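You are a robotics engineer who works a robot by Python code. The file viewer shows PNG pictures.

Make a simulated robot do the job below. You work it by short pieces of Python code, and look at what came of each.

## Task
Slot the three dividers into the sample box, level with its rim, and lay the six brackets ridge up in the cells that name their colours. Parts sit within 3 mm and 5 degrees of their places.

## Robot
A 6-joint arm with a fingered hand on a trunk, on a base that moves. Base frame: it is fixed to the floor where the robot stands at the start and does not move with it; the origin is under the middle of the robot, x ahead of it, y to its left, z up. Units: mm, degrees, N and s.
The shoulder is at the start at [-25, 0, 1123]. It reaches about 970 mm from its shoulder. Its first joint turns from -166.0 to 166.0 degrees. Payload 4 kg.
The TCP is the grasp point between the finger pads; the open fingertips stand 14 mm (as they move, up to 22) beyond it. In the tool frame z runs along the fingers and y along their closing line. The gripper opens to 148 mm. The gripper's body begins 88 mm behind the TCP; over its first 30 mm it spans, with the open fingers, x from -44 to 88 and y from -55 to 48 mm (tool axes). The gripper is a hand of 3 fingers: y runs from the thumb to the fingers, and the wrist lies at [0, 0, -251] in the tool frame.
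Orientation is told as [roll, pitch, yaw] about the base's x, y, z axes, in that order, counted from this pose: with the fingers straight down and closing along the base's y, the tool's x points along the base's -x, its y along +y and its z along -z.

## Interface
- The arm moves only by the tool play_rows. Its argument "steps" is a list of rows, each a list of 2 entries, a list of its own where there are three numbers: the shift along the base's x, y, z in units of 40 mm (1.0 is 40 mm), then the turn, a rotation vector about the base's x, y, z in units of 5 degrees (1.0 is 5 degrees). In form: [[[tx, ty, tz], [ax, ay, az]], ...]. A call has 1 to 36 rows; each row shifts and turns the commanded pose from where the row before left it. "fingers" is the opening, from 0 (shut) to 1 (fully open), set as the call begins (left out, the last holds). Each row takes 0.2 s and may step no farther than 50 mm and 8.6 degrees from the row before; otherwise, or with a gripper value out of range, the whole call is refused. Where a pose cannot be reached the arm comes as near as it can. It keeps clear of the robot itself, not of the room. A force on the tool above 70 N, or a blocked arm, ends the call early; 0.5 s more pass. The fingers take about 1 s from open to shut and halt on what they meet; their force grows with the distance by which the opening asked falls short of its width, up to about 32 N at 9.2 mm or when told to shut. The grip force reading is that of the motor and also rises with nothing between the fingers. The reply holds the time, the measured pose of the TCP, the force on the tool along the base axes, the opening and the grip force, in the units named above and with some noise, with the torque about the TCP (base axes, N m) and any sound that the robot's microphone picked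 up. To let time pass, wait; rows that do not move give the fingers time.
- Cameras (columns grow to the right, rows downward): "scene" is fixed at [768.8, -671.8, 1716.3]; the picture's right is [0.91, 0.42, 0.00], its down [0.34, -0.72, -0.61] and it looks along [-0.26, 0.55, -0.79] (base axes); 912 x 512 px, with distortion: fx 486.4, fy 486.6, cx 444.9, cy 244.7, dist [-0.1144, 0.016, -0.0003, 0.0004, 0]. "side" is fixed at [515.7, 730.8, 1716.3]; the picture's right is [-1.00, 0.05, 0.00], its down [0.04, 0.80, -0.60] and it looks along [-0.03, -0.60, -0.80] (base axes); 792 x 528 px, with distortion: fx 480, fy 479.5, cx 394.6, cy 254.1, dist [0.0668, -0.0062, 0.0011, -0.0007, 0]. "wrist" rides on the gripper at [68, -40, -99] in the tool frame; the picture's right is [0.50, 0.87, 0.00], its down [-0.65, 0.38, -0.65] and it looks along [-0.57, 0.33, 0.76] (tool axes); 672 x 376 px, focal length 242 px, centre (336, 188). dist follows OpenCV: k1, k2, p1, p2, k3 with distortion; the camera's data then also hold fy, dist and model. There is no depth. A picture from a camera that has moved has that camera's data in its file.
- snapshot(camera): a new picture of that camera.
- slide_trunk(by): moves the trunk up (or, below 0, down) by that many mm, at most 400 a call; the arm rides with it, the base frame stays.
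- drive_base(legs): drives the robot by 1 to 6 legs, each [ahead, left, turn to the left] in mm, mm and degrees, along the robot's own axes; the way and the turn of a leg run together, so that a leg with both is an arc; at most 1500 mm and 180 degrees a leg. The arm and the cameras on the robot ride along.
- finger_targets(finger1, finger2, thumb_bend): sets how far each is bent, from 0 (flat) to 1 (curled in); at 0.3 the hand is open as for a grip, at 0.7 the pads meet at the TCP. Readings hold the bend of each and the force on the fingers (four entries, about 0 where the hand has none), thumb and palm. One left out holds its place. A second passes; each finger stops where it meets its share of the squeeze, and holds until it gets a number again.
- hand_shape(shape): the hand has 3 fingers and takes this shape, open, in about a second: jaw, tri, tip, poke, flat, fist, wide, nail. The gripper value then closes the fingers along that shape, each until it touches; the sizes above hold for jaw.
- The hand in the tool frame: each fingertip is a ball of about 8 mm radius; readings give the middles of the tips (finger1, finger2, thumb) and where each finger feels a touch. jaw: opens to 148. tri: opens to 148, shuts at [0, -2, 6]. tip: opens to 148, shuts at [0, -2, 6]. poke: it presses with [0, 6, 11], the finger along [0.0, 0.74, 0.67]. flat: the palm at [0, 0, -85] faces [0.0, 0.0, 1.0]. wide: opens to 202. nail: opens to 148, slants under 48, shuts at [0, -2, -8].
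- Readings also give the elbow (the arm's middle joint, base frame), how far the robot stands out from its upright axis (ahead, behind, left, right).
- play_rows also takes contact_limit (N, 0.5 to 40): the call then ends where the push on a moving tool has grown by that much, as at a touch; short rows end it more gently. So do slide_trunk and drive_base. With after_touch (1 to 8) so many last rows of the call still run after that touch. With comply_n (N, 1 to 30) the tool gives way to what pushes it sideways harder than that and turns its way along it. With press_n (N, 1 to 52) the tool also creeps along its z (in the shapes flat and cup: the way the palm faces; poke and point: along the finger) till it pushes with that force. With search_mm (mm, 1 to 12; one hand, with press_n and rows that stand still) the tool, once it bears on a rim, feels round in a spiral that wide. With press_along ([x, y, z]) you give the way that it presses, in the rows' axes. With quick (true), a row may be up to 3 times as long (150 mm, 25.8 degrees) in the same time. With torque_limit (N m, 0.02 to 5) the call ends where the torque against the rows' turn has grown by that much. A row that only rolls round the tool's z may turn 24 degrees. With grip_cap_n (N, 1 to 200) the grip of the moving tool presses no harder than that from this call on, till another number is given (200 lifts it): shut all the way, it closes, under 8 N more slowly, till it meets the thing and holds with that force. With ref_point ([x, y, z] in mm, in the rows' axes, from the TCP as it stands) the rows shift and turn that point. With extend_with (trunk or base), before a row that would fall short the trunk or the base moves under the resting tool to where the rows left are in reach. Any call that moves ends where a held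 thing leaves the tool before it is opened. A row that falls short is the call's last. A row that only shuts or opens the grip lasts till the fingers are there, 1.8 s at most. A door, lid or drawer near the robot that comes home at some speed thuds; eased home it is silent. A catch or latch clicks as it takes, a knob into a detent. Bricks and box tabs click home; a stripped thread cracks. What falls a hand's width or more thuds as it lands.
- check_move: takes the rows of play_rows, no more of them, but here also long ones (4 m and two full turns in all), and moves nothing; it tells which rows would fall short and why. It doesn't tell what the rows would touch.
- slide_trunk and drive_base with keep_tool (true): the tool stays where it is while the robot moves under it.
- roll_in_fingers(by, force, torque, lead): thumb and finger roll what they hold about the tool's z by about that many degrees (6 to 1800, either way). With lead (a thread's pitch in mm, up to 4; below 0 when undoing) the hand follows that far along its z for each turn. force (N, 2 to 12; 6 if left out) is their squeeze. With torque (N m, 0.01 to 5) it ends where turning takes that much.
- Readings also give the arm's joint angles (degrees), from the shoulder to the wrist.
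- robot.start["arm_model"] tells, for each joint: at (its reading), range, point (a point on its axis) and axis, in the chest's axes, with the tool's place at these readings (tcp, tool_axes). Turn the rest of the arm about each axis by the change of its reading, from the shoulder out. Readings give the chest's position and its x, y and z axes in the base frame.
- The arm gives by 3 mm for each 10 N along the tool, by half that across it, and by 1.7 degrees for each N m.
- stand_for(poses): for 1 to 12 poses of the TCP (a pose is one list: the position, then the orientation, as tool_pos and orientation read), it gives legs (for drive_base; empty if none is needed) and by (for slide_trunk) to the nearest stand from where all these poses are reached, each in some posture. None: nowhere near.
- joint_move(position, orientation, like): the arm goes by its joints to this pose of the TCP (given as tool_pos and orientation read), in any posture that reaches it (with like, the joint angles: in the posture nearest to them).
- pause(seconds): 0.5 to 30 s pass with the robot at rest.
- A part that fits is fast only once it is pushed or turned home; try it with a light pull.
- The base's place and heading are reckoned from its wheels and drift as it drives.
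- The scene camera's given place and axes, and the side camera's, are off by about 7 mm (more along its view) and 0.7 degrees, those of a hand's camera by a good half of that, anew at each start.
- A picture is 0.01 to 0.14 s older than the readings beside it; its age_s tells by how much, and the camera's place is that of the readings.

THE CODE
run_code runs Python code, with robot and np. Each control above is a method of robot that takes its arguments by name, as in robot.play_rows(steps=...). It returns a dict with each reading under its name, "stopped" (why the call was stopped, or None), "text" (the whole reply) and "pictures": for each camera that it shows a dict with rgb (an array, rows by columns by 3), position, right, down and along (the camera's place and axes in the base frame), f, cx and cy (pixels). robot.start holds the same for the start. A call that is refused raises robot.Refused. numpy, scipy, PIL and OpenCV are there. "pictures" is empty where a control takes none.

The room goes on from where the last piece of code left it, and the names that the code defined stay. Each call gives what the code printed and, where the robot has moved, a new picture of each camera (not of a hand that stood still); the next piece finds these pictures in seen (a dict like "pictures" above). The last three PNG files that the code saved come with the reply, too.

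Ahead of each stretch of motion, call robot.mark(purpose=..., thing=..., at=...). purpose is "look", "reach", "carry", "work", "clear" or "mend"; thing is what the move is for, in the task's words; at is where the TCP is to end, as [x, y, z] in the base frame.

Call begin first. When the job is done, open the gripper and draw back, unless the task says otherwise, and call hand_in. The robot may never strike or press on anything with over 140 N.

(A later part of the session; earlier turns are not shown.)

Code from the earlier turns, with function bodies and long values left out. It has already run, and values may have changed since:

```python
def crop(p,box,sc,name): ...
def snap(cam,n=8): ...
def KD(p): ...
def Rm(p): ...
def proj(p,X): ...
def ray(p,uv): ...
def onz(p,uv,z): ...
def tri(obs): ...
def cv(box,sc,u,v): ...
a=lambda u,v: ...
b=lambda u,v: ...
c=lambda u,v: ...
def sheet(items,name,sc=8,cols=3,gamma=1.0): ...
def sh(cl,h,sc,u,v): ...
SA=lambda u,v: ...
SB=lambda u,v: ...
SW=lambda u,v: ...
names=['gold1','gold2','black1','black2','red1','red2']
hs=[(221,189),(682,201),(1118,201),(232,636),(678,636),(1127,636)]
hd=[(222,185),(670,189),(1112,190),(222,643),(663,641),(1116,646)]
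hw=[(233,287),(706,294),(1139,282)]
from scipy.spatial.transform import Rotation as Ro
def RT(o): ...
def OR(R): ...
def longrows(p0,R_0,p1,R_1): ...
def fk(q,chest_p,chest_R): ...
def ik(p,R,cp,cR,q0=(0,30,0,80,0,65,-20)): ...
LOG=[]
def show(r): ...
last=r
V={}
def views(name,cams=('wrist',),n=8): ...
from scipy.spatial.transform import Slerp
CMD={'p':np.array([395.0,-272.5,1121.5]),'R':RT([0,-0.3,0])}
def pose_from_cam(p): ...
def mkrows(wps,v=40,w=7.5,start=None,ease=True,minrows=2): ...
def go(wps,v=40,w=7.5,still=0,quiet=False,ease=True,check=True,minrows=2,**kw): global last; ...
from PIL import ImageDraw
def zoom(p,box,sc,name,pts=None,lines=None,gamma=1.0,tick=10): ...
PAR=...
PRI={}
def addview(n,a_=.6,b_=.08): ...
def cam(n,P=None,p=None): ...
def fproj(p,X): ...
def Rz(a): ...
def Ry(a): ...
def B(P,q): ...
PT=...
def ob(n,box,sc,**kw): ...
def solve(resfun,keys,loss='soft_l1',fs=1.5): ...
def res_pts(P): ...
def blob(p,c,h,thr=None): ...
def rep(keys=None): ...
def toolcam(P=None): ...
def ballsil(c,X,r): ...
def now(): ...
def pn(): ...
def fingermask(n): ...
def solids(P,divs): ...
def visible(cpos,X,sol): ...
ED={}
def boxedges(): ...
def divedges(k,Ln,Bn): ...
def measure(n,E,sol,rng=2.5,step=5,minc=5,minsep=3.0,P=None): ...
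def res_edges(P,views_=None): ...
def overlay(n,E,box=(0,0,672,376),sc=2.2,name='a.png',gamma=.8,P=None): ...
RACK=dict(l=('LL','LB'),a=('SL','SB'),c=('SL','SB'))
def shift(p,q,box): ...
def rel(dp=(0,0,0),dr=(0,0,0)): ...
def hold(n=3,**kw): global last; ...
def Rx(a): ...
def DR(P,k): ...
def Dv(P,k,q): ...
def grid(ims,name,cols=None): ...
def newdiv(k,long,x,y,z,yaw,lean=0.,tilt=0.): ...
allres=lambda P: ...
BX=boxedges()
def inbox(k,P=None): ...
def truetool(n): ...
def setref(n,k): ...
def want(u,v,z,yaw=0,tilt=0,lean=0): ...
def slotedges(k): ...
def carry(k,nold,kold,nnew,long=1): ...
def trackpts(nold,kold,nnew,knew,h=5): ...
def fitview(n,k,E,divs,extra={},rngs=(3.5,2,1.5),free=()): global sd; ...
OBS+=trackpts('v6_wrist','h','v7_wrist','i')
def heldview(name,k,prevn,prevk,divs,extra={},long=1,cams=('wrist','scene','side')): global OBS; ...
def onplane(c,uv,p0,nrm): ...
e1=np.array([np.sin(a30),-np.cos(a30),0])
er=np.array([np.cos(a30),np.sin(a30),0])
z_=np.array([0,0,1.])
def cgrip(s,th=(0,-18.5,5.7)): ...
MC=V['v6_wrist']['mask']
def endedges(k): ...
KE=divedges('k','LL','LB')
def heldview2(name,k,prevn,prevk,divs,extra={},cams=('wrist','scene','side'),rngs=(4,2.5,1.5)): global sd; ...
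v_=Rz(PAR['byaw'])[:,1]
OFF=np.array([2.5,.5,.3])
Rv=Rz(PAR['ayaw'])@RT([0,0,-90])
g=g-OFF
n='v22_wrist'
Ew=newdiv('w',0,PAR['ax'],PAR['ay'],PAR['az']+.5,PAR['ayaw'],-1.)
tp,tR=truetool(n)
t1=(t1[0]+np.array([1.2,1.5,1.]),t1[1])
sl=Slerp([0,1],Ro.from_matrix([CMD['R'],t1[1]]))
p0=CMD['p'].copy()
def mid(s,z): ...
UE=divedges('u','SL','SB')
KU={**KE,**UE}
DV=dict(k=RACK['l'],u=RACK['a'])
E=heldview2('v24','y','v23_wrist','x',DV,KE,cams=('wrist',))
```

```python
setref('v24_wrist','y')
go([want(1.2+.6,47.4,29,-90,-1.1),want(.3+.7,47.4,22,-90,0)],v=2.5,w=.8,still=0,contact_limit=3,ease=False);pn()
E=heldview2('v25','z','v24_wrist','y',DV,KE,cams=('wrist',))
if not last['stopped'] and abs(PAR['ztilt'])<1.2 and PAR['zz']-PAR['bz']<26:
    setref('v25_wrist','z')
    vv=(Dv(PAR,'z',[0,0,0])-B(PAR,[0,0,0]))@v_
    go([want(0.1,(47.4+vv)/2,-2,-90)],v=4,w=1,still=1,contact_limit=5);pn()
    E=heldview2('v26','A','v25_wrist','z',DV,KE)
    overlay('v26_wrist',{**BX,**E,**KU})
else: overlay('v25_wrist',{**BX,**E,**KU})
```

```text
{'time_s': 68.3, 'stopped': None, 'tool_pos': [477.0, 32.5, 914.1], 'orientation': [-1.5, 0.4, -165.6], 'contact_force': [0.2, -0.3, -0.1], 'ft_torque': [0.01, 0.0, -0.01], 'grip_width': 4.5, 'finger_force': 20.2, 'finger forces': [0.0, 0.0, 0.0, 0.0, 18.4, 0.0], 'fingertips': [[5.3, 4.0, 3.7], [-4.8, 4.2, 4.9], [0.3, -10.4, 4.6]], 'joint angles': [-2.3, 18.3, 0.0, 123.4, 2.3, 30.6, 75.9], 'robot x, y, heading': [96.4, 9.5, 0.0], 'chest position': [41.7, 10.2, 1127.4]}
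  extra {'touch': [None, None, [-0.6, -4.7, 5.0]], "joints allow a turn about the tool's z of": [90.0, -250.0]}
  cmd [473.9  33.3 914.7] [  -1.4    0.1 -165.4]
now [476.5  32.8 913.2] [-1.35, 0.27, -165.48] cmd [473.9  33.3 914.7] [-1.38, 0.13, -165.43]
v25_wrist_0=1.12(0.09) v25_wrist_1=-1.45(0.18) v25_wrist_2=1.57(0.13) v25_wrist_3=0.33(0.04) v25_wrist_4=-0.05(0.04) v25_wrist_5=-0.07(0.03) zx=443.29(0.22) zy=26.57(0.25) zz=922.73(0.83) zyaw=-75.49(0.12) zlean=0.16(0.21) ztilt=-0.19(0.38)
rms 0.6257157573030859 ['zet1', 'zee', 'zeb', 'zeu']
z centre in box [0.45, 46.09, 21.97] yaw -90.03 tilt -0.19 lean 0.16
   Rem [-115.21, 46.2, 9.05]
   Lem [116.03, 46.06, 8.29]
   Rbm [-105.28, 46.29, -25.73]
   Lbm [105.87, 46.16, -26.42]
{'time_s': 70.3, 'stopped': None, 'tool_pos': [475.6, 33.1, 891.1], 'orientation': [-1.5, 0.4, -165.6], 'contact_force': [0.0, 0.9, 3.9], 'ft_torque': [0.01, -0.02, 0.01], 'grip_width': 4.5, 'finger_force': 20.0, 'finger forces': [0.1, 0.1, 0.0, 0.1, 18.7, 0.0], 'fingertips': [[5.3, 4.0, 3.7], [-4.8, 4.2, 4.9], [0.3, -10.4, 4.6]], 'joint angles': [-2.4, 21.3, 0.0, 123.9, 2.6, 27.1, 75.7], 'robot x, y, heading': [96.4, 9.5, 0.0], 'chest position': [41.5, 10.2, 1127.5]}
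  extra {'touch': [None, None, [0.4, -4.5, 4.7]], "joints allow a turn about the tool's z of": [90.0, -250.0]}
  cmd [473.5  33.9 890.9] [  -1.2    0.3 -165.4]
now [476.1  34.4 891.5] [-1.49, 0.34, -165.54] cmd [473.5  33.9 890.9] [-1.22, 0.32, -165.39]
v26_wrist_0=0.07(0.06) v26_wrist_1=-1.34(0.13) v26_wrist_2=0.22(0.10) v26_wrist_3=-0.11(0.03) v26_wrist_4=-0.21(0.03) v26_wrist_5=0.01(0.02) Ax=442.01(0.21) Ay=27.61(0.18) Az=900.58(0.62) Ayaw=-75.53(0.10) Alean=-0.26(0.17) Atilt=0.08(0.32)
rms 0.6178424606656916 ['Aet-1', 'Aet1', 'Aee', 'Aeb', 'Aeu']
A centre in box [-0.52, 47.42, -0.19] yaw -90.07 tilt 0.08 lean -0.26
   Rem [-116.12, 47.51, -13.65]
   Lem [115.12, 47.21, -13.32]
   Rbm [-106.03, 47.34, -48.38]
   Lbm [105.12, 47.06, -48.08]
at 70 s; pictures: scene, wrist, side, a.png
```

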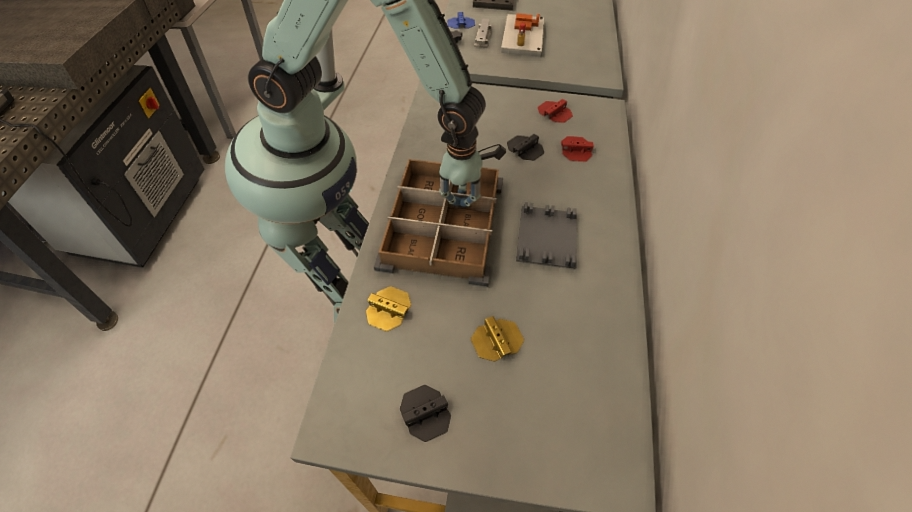

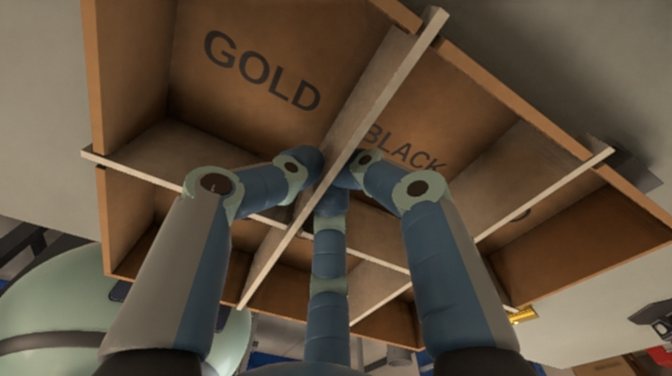

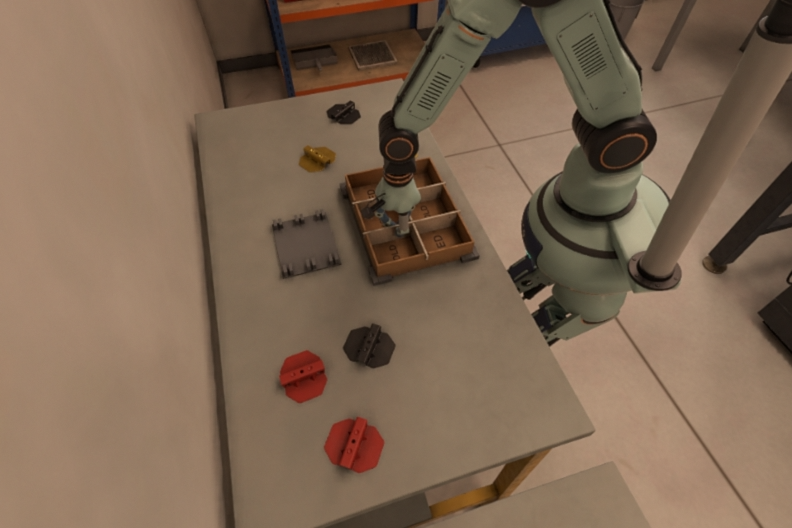

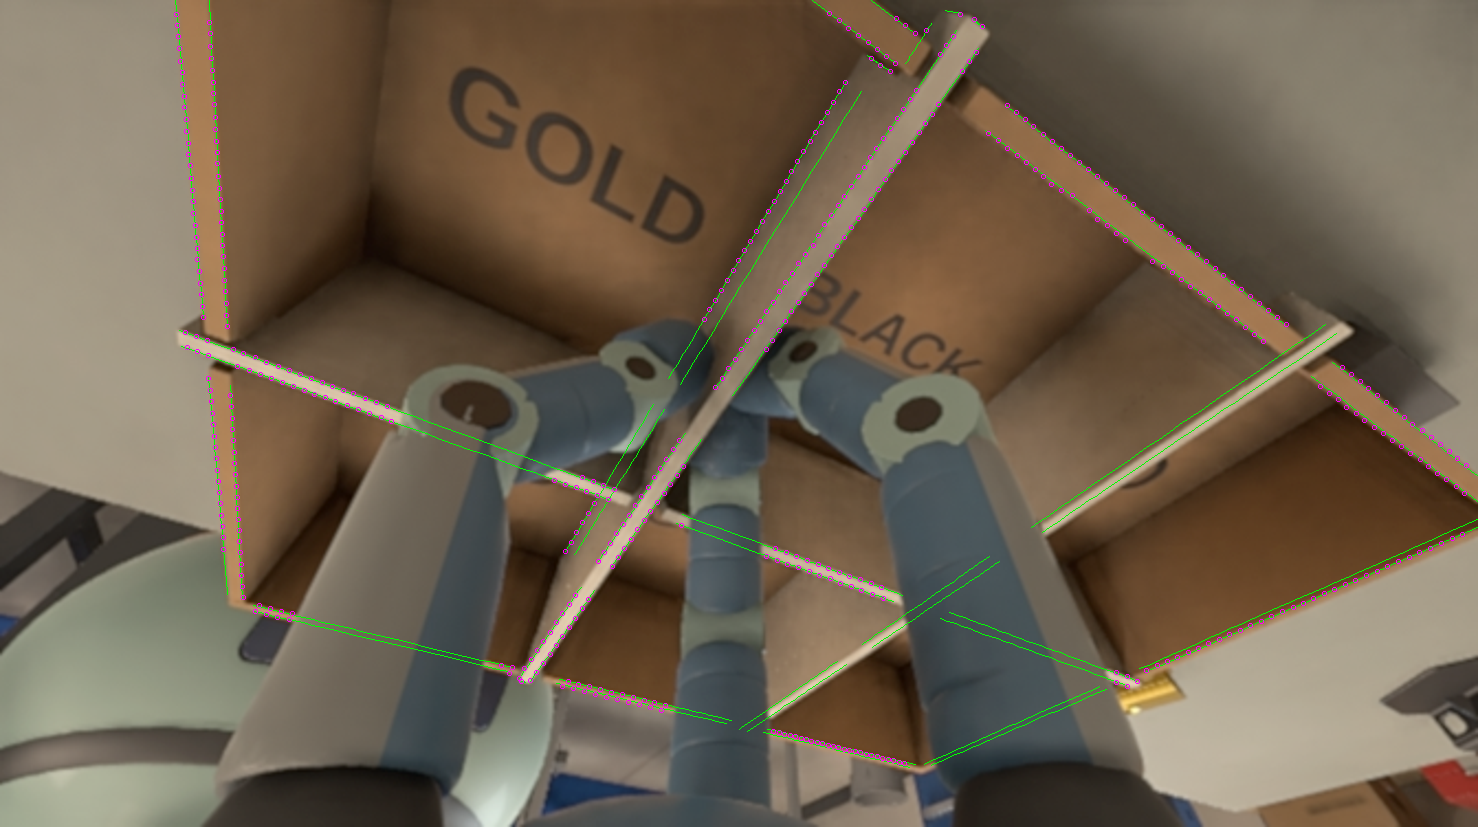

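```python
import re
print(sorted(set((re.search(r'grip_width: (\S+)',t).group(1),re.search(r'bend: (.*)',t).group(1)) for t in LOG),key=lambda a:float(a[0])))
PAR.update(tz=849.5,qL=79.,qW=96.,qx1=25.,qy2=20.5,rw=18.,rh=21.,pt=1.5)
def Q(P,k,q): return np.array(q,float)@(Rz(P[k+'_yaw'])@Rx(P.get(k+'_tilt',0))@Ry(P.get(k+'_lean',0))).T+[P[k+'_x'],P[k+'_y'],P.get(k+'_z',P['tz'])]
def bredges(k):
    E={}
    for sx in(-1,1):
        E[f'{k}o{sx}']=lambda P,sx=sx:Q(P,k,[[sx*P['qW']/2,y*(P['qy2']-3),P['pt']/2] for y in(-1,1)])
        for sy in(-1,1):
            def ch(P,sx=sx,sy=sy):
                a_=np.array([sx*P['qW']/2,sy*P['qy2'],P['pt']/2]);b_=np.array([sx*P['qx1'],sy*P['qL']/2,P['pt']/2]);return Q(P,k,[a_+(b_-a_)*.12,a_+(b_-a_)*.88])
            E[f'{k}c{sx}{sy}']=ch
            E[f'{k}e{sx}{sy}']=lambda P,sx=sx,sy=sy:Q(P,k,[[sx*x,sy*P['qL']/2,P['pt']/2] for x in(P['rw']/2+4,P['qx1']-2)])
    for sy in(-1,1):E[f'{k}re{sy}']=lambda P,sy=sy:Q(P,k,[[x*(P['rw']/2-3),sy*P['qL']/2,P['rh']] for x in(-1,1)])
    return E
def bredraw(k):
    E=bredges(k)
    for sx in(-1,1):E[f'{k}rt{sx}']=lambda P,sx=sx:Q(P,k,[[sx*P['rw']/2,y*P['qL']/2,P['rh']] for y in(-1,1)])
    return E
def brsolid(P,k):
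    o=Q(P,k,[0,0,0]);R=np.array([Q(P,k,e)-o for e in np.eye(3)]).T;return [(o,R,np.array([0,0,P['rh']/2]),np.array([P['rw']/2,P['qL']/2,P['rh']/2]))]
cs0,cd0=cam('s0_scene'),cam('s0_side')
rid={'gold1':((97,143),(350,255)),'gold2':((618,82),(745,338)),'black1':((975,265),(1265,135)),'black2':((165,690),(305,592)),'red1':((565,634),(785,643)),'red2':((1065,685),(1188,597))}
for i,k in enumerate(names):
    X,_=tri([(cs0,SA(*hs[i])),(cd0,SB(*hd[i]))]);e=onz(cs0,[SA(*q) for q in rid[k]],X[2]);d=e[1]-e[0]
    PAR.update({k+'_x':X[0],k+'_y':X[1],k+'_yaw':(np.degrees(np.arctan2(d[1],d[0]))-90+90)%180-90});print(k,X,_,PAR[k+'_yaw'])
    PT[k+'h']=lambda P,k=k:Q(P,k,[0,0,P['rh']])
    OBS.append(('s0_scene',k+'h',SA(*hs[i])));OBS.append(('s0_side',k+'h',SB(*hd[i])))
    if i<3:OBS.append(('s0_wrist',k+'h',SW(*hw[i])))
ob('v2_wrist',(0,0),2.2,gold2h=(519,421),gold1h=(451,3),black1h=(163,268));ob('v3_wrist',(0,0),2.2,gold2h=(387,427));ob('v2_wrist',(540,40),5,black2h=(317,783))
BE={};[BE.update(bredges(k)) for k in names];BD={};[BD.update(bredraw(k)) for k in names]
bk=[k+a for k in names for a in('_x','_y','_yaw')]
PRI['tz']=(849.,1.5);PRI['pt']=(1.5,.05)
sd=solve(res_pts,bk+['rh']);rep(bk+['rh'])
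def tile(n,k,h,sc,E=None,g=.7):
    u,v=fproj(cam(n),Q(PAR,k,[0,0,8]))[0].astype(int);return overlay(n,E or bredraw(k),box=(u-h,v-h,u+h,v+h),sc=sc,name=None,gamma=g)
grid([tile('s0_scene',k,32,7) for k in names],'a.png',3);grid([tile('s0_side',k,32,7) for k in names],'b.png',3)
```

```text
[('3.0', '[0.71, 0.71, 0.69]'), ('3.1', '[0.71, 0.71, 0.69]'), ('4.5', '[0.71, 0.71, 0.68]'), ('5.0', '[0.71, 0.71, 0.68]'), ('20.0', '[0.65, 0.64, 0.65]'), ('20.7', '[0.65, 0.66, 0.65]'), ('21.9', '[0.64, 0.64, 0.64]'), ('30.1', '[0.62, 0.62, 0.62]'), ('33.4', '[0.62, 0.62, 0.61]'), ('46.2', '[0.57, 0.57, 0.57]'), ('48.9', '[0.6, 0.6, 0.55]'), ('147.9', '[0.3, 0.3, 0.3]')]
gold1 [ 446.1 -269.1  870.4] [array([0.1, 0.1]), array([ 0.1, -0. ])] 88.20961270118426
gold2 [ 673.6 -244.4  870.8] [array([-0.2, -0. ]), array([-0.1,  0. ])] 45.46220781981009
black1 [ 607.6 -432.   869.3] [array([0.2, 0. ]), array([ 0.1, -0. ])] -40.6893605832184
black2 [545.3 305.9 871. ] [array([0.2, 0. ]), array([ 0.3, -0.1])] -22.1641721646305
red1 [670.8 360.  870.6] [array([0.2, 0. ]), array([ 0.3, -0.1])] -68.57015370901743
red2 [573.8 489.4 870.6] [array([0.2, 0. ]), array([ 0.3, -0.1])] -20.678691023070954
code12:65: RuntimeWarning: invalid value encountered in sqrt
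  try: sd=np.sqrt(np.diag(np.linalg.pinv(r.jac.T@r.jac)))
gold1_x=446.43(0.31) gold1_y=-268.32(0.34) gold1_yaw=3174.02(0.00) gold2_x=673.76(0.38) gold2_y=-244.04(0.44) gold2_yaw=7507.28(nan) black1_x=607.45(0.43) black1_y=-431.80(0.63) black1_yaw=14950.85(nan) black2_x=545.39(0.50) black2_y=306.46(0.75) black2_yaw=-5774.20(nan) red1_x=671.14(0.69) red1_y=359.90(0.75) red1_yaw=-68.57(0.00) red2_x=574.15(0.64) red2_y=489.38(0.63) red2_yaw=-20.68(0.00) rh=20.18(0.34)
at 70 s; pictures: a.png, b.png
```

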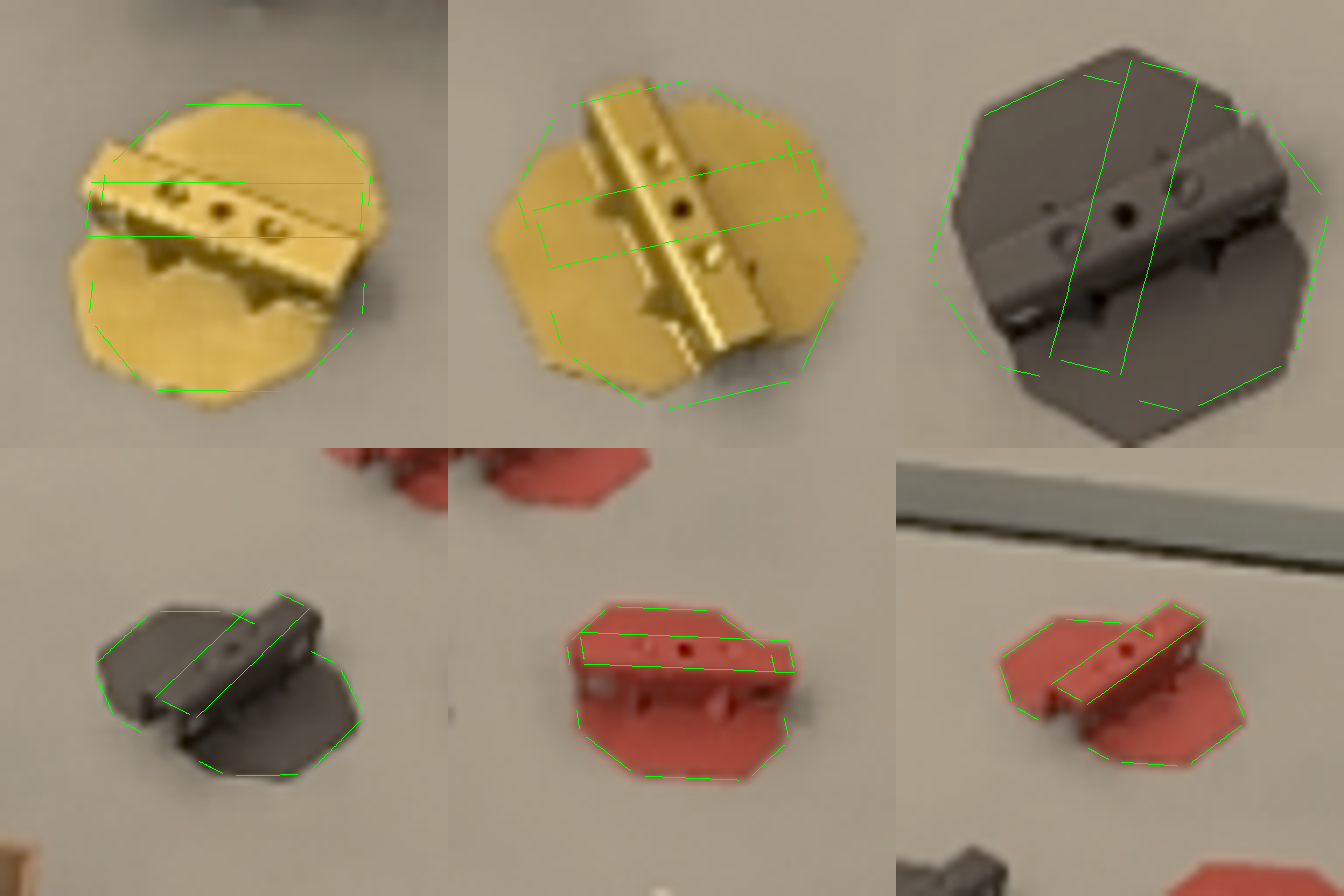

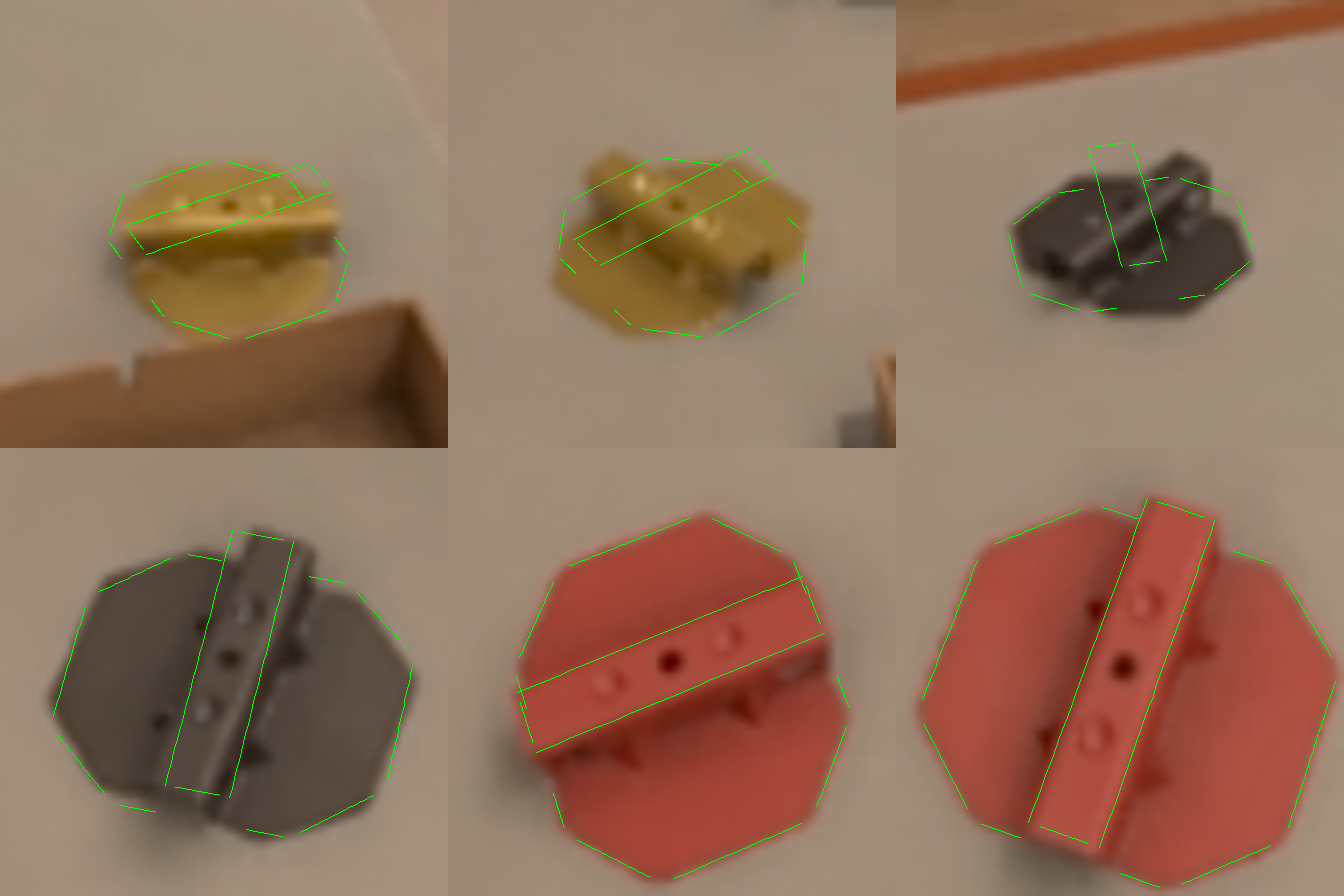

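```python
for k,y in zip(names,(88.2,45.5,-40.7,-22.2,-68.6,-20.7)):PAR[k+'_yaw']=y
PAR.update(qL=80.,qW=97.)
V['sB_scene']=V['s0_scene']
BV={'s0_scene':names,'s0_side':['gold2','black1','black2','red1','red2'],'v1_wrist':['gold1','gold2'],'v2_wrist':['gold1','gold2','black2'],'v3_wrist':['gold2'],'v14_wrist':['gold2','black1'],'v15_wrist':['gold2','black1']}
EDB={}
def res_b(P,views_=None):
    global ED
    keep=ED;ED=EDB;r=res_edges(P,views_);ED=keep;return r
def res_bp(P):
    os_=[o for o in OBS if o[1][:-1] in names];cs_={n:cam(n,P) for n in set(o[0] for o in os_)}
    return np.concatenate([(fproj(cs_[n],PT[k](P))[0]-uv)/.4 for n,k,uv in os_])
shape=['tz','qL','qW','qx1','qy2','rh']
for rg in(2.5,1.5,1.2):
    for n,ks_ in BV.items():
        E={};[E.update(bredges(k)) for k in ks_];sol=sum([brsolid(PAR,k) for k in names],[])+solids(PAR,{})
        EDB[n]=measure(n,E,sol,rng=rg,step=2.5,minc=6)
    sd=solve(lambda P:np.r_[res_b(P),res_bp(P)],bk+shape+([f'{c_}{i}' for c_ in() for i in range(6)]))
rep(bk+shape);print(np.sqrt((res_b(PAR)**2).mean()))
grid([tile('s0_scene',k,32,7) for k in names],'a.png',3);grid([tile('s0_side',k,32,7) for k in names],'b.png',3)
grid([overlay('v14_wrist',bredraw('gold2'),box=(560,40,672,190),sc=6,name=None),overlay('v1_wrist',bredraw('gold1'),box=(270,45,370,135),sc=8,name=None)],'c.png')
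```

```text
gold1_x=447.13(0.09) gold1_y=-268.17(0.09) gold1_yaw=90.91(0.27) gold2_x=673.98(0.08) gold2_y=-243.84(0.08) gold2_yaw=46.60(0.24) black1_x=607.86(0.10) black1_y=-432.34(0.12) black1_yaw=-40.86(0.32) black2_x=545.61(0.12) black2_y=306.25(0.13) black2_yaw=-22.24(0.40) red1_x=671.19(0.15) red1_y=360.09(0.16) red1_yaw=-70.10(0.51) red2_x=574.32(0.14) red2_y=489.75(0.13) red2_yaw=-21.18(0.41) tz=849.64(0.06) qL=79.76(0.12) qW=97.21(0.12) qx1=24.29(0.19) qy2=20.80(0.13) rh=19.77(0.11)
1.0532169284497135
at 70 s; pictures: a.png, b.png, c.png
```

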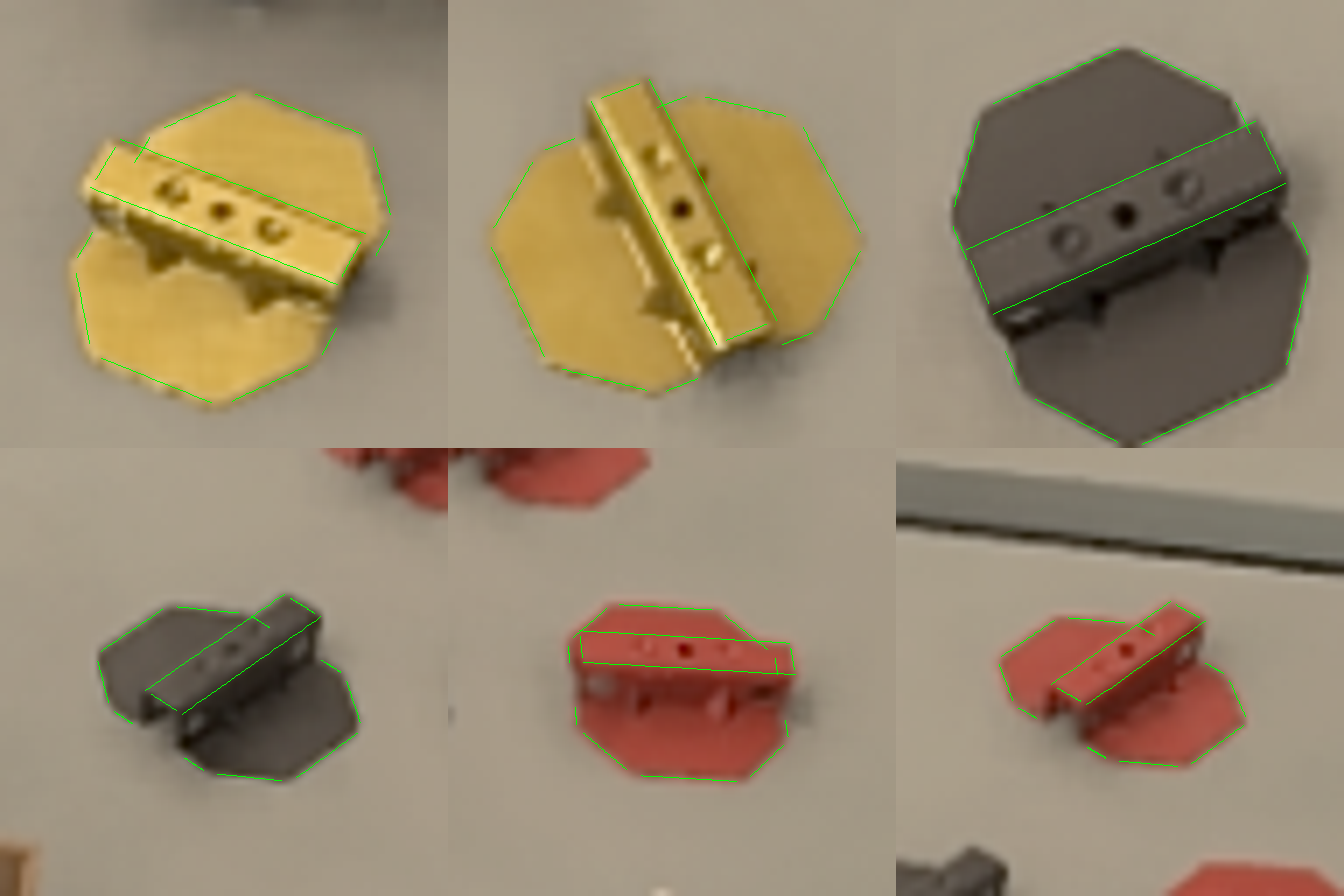

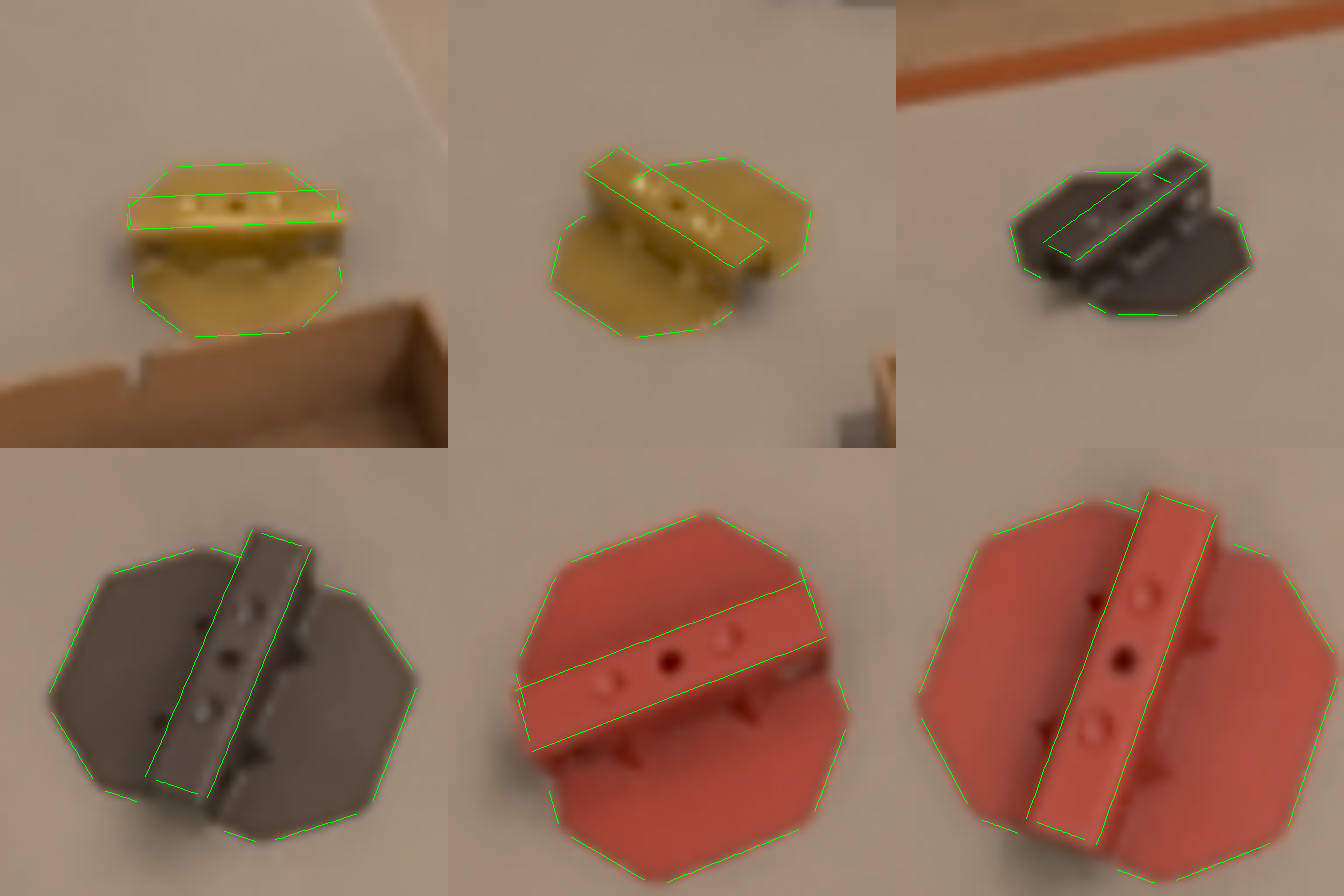

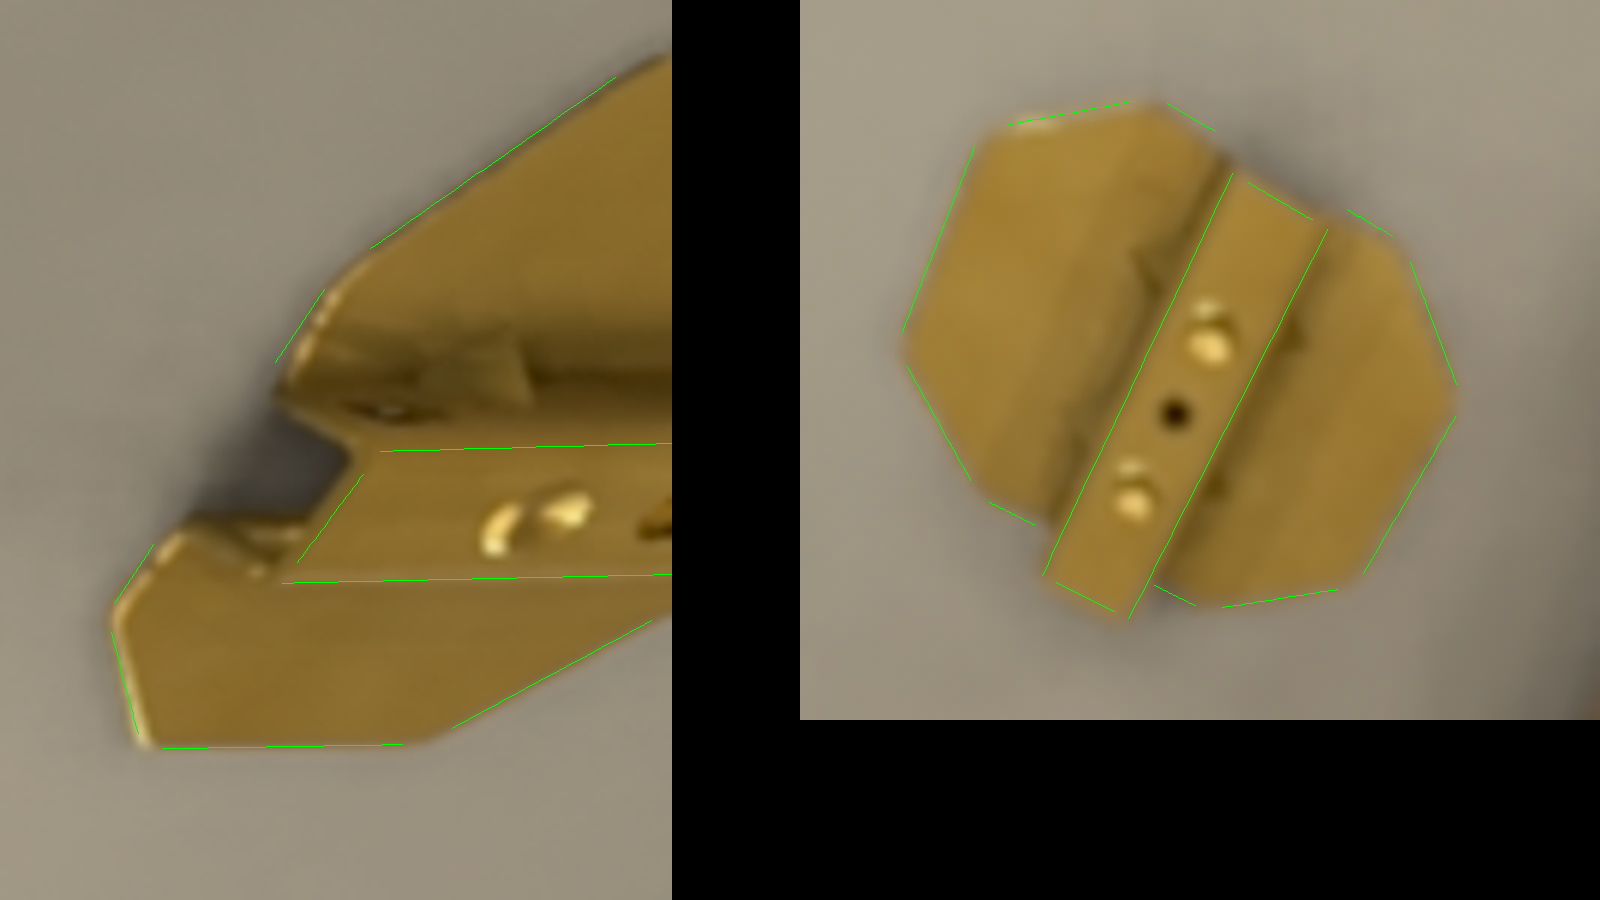

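```python
PAR['rw']=19.5
robot.mark(purpose='clear',thing='short divider',at=[476,33,925])
r=robot.finger_targets(finger1=.695,finger2=.695,thumb_bend=.567);last=r;show(r);print(r['bend'])
go([rel(-v_*3+z_*8),rel(-v_*3+z_*28)],v=12,ease=False,quiet=True);print(last['contact_force'],last['fingertips'])
PSI=dict(gold1=.9,gold2=-43.4,black1=-130.9,black2=-112.2,red1=-160.1,red2=-111.2)
def pickpose(k,yc=-13.3,d=5.8,P=None):
    P=P or PAR;psi=P[k+'_yaw']-90;psi+=180*round((PSI[k]-psi)/180);R=RT([0,0,psi])
    return Q(P,k,[0,0,P['rh']-d])-R@np.array([0,yc,5.5]),R
def arc(p1,R1,top,drop=18,lift=0.06):
    p0=CMD['p'].copy();sl=Slerp([0,1],Ro.from_matrix([CMD['R'],R1]))
    def mid(s,z): q=p0+(p1-p0)*s;q[2]=z;return (q,sl(s).as_matrix())
    return mid
OFF=np.array([2.,0.,0.])
k='black2';g,Rg=pickpose(k);robot.mark(purpose='reach',thing='black bracket',at=g.round().tolist())
h=g+z_*22-OFF;m=arc(h,Rg,0)
go([m(.12,940),m(.5,942),m(.92,915),(h,Rg)],v=34,w=7,still=2);pn()
views('b1',('wrist',),6)
overlay('b1_wrist',bredraw(k))
```

```text
{'time_s': 71.6, 'stopped': None, 'tool_pos': [477.0, 32.4, 890.7], 'orientation': [-1.3, 0.2, -165.6], 'contact_force': [2.9, 0.6, 0.7], 'ft_torque': [-0.02, 0.02, 0.05], 'grip_width': 23.3, 'finger_force': 1.4, 'finger forces': [0.2, 2.5, 0.0, 0.0, 0.0, 0.1], 'fingertips': [[8.6, 4.6, 6.3], [-10.3, 4.3, 6.9], [0.0, -33.1, 5.0]], 'joint angles': [-2.3, 21.4, 0.0, 123.7, 2.5, 27.2, 75.6], 'robot x, y, heading': [96.4, 9.5, 0.0], 'chest position': [41.9, 10.2, 1127.4]}
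  extra {'mean force': [1.15, -0.43, 1.26], 'touch': [None, [-35.2, 15.5, -12.0], None]}
[0.69, 0.68, 0.56]
[0.2, 0.1, 0.0] [[8.0, 4.9, 6.0], [-8.5, 4.8, 5.6], [-0.4, -33.6, 5.6]]
{'time_s': 75.3, 'stopped': None, 'tool_pos': [558.5, 298.6, 891.3], 'orientation': [0.2, 0.5, -112.3], 'contact_force': [-0.4, -0.5, 0.2], 'ft_torque': [-0.04, 0.0, 0.04], 'grip_width': 24.3, 'finger_force': 0.1, 'finger forces': [0.0, 0.0, 0.1, 0.1, 0.0, 0.0], 'fingertips': [[8.0, 4.9, 6.0], [-8.5, 4.8, 5.6], [-0.4, -33.6, 5.6]], 'joint angles': [-30.9, 38.7, 0.0, 89.4, -5.5, 44.9, 56.9], 'robot x, y, heading': [96.4, 9.5, 0.0], 'chest position': [41.6, 10.2, 1127.4]}
  extra {'mean force': [0.1, 0.41, 0.1], "joints allow a turn about the tool's z of": [110.0, -230.0]}
  cmd [555.9 301.2 891.1] [   0.     0.  -112.2]
now [557.4 300.3 891.3] [0.18, 0.39, -112.29] cmd [555.9 301.2 891.1] [0.0, 0.0, -112.24]
at 75 s; pictures: scene, wrist, side, a.png
```

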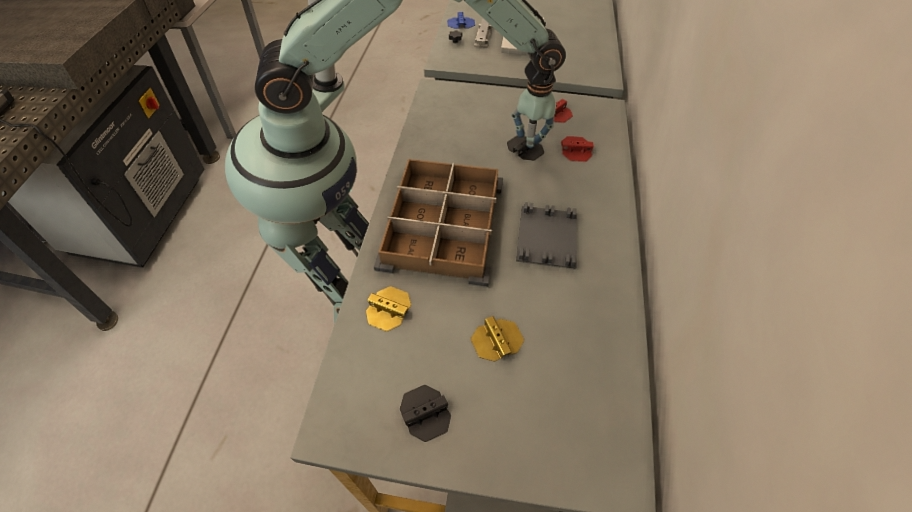

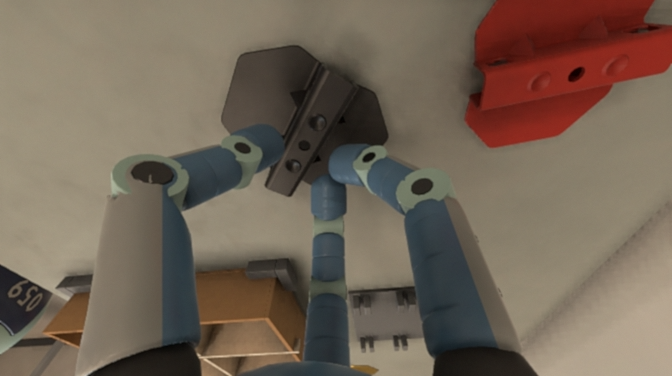

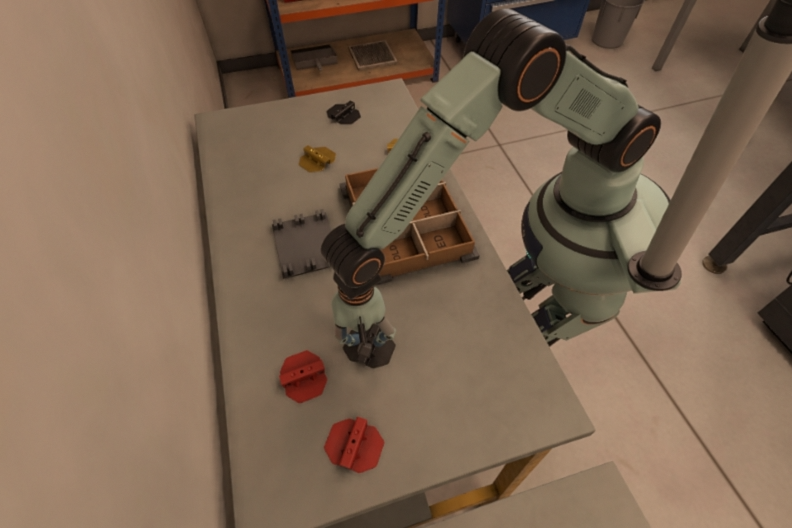

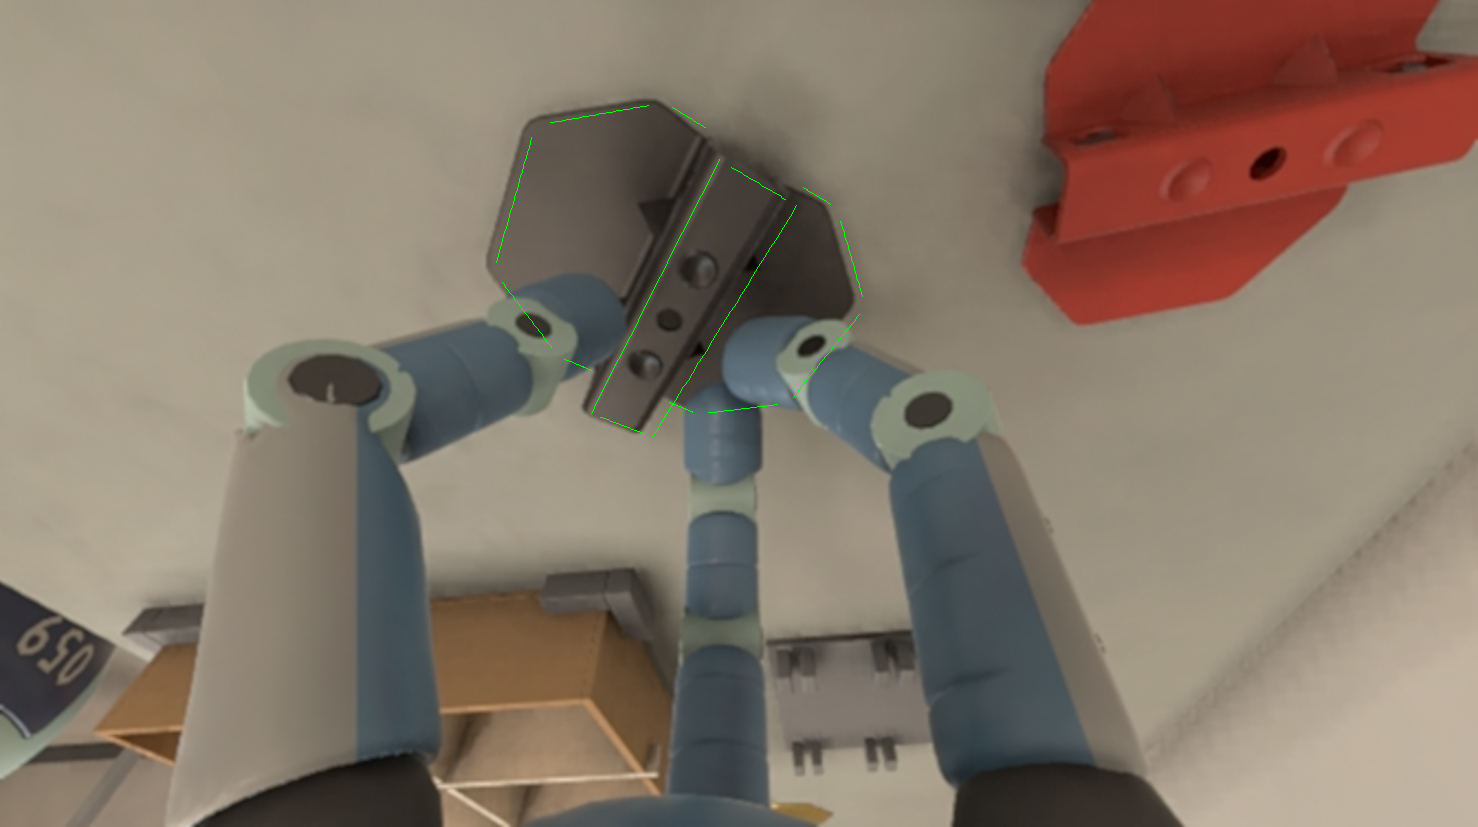

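```python
MB=[[(72,376),(108,160),(175,150),(200,376)],[(425,376),(400,200),(455,190),(525,376)]]
PAR['rw']=19.
def inst(k,o,yaw,tilt=None,lean=None):
    PAR.update({k+'_x':o[0],k+'_y':o[1],k+'_z':o[2],k+'_yaw':yaw})
    if tilt is not None:PAR.update({k+'_tilt':tilt,k+'_lean':lean})
def fitbr(n,k,keys,sol=(),rngs=(5,3,1.5,1.2),mask=MB):
    global sd
    V[n]['mask']=mask
    for rg in rngs:
        EDB[n]=measure(n,bredges(k),brsolid(PAR,k)+list(sol),rng=rg,step=3,minc=6);sd=solve(lambda P:res_b(P,[n]),[k+a for a in keys])
    rep([k+a for a in keys]);print('rms',np.sqrt((res_b(PAR,[n])**2).mean()).round(2),len(res_b(PAR,[n])),list(EDB[n]))
def drawb(n,k,name='a.png',box=(190,10,450,220),sc=4.5,extra={}):
    im=overlay(n,{**bredraw(k),**extra},box=box,sc=sc,name=None,gamma=.7);d=ImageDraw.Draw(im)
    for f,M in EDB.get(n,{}).values():
        for q in M[:,1:3]:
            x,y=(q[0]-box[0]+.5)*sc-.5,(q[1]-box[1]+.5)*sc-.5;d.ellipse((x-2,y-2,x+2,y+2),outline=(255,0,255))
    if name:im.save(name)
    return im
def seebr(n,k):
    kk=n.split('_')[0]+k;inst(kk,Q(PAR,k,[0,0,0]),PAR[k+'_yaw']);PRI[kk+'_z']=(PAR['tz'],1.2);PSI[kk]=PSI[k]
    fitbr(n,kk,['_x','_y','_z','_yaw']);tp,tR=truetool(n);print('ridge top centre in tool',(Q(PAR,kk,[0,0,PAR['rh']])-tp)@tR);return kk
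kk=seebr('b1_wrist','black2');drawb('b1_wrist',kk)
tc=toolcam()
for nm,uv,x in(('f1 distal',(368.6,156.8),9.3),('f1 mid',(421.4,186.4),10.5)):
    q=onplane(tc,[uv],e1*x,e1)[0];print(nm,q@er,q[2])
```

```text
b1black2_x=542.93(0.08) b1black2_y=306.90(0.07) b1black2_z=850.11(0.22) b1black2_yaw=-23.17(0.20)
rms 0.99 67 ['b1black2o-1', 'b1black2c-1-1', 'b1black2c-11', 'b1black2e-11', 'b1black2c11', 'b1black2e11', 'b1black2re-1']
ridge top centre in tool [  0.5 -15.9  21.3]
f1 distal 26.634618100775267 -10.030196819998153
f1 mid 41.833573660687996 -40.13590457929894
at 75 s; pictures: a.png
```

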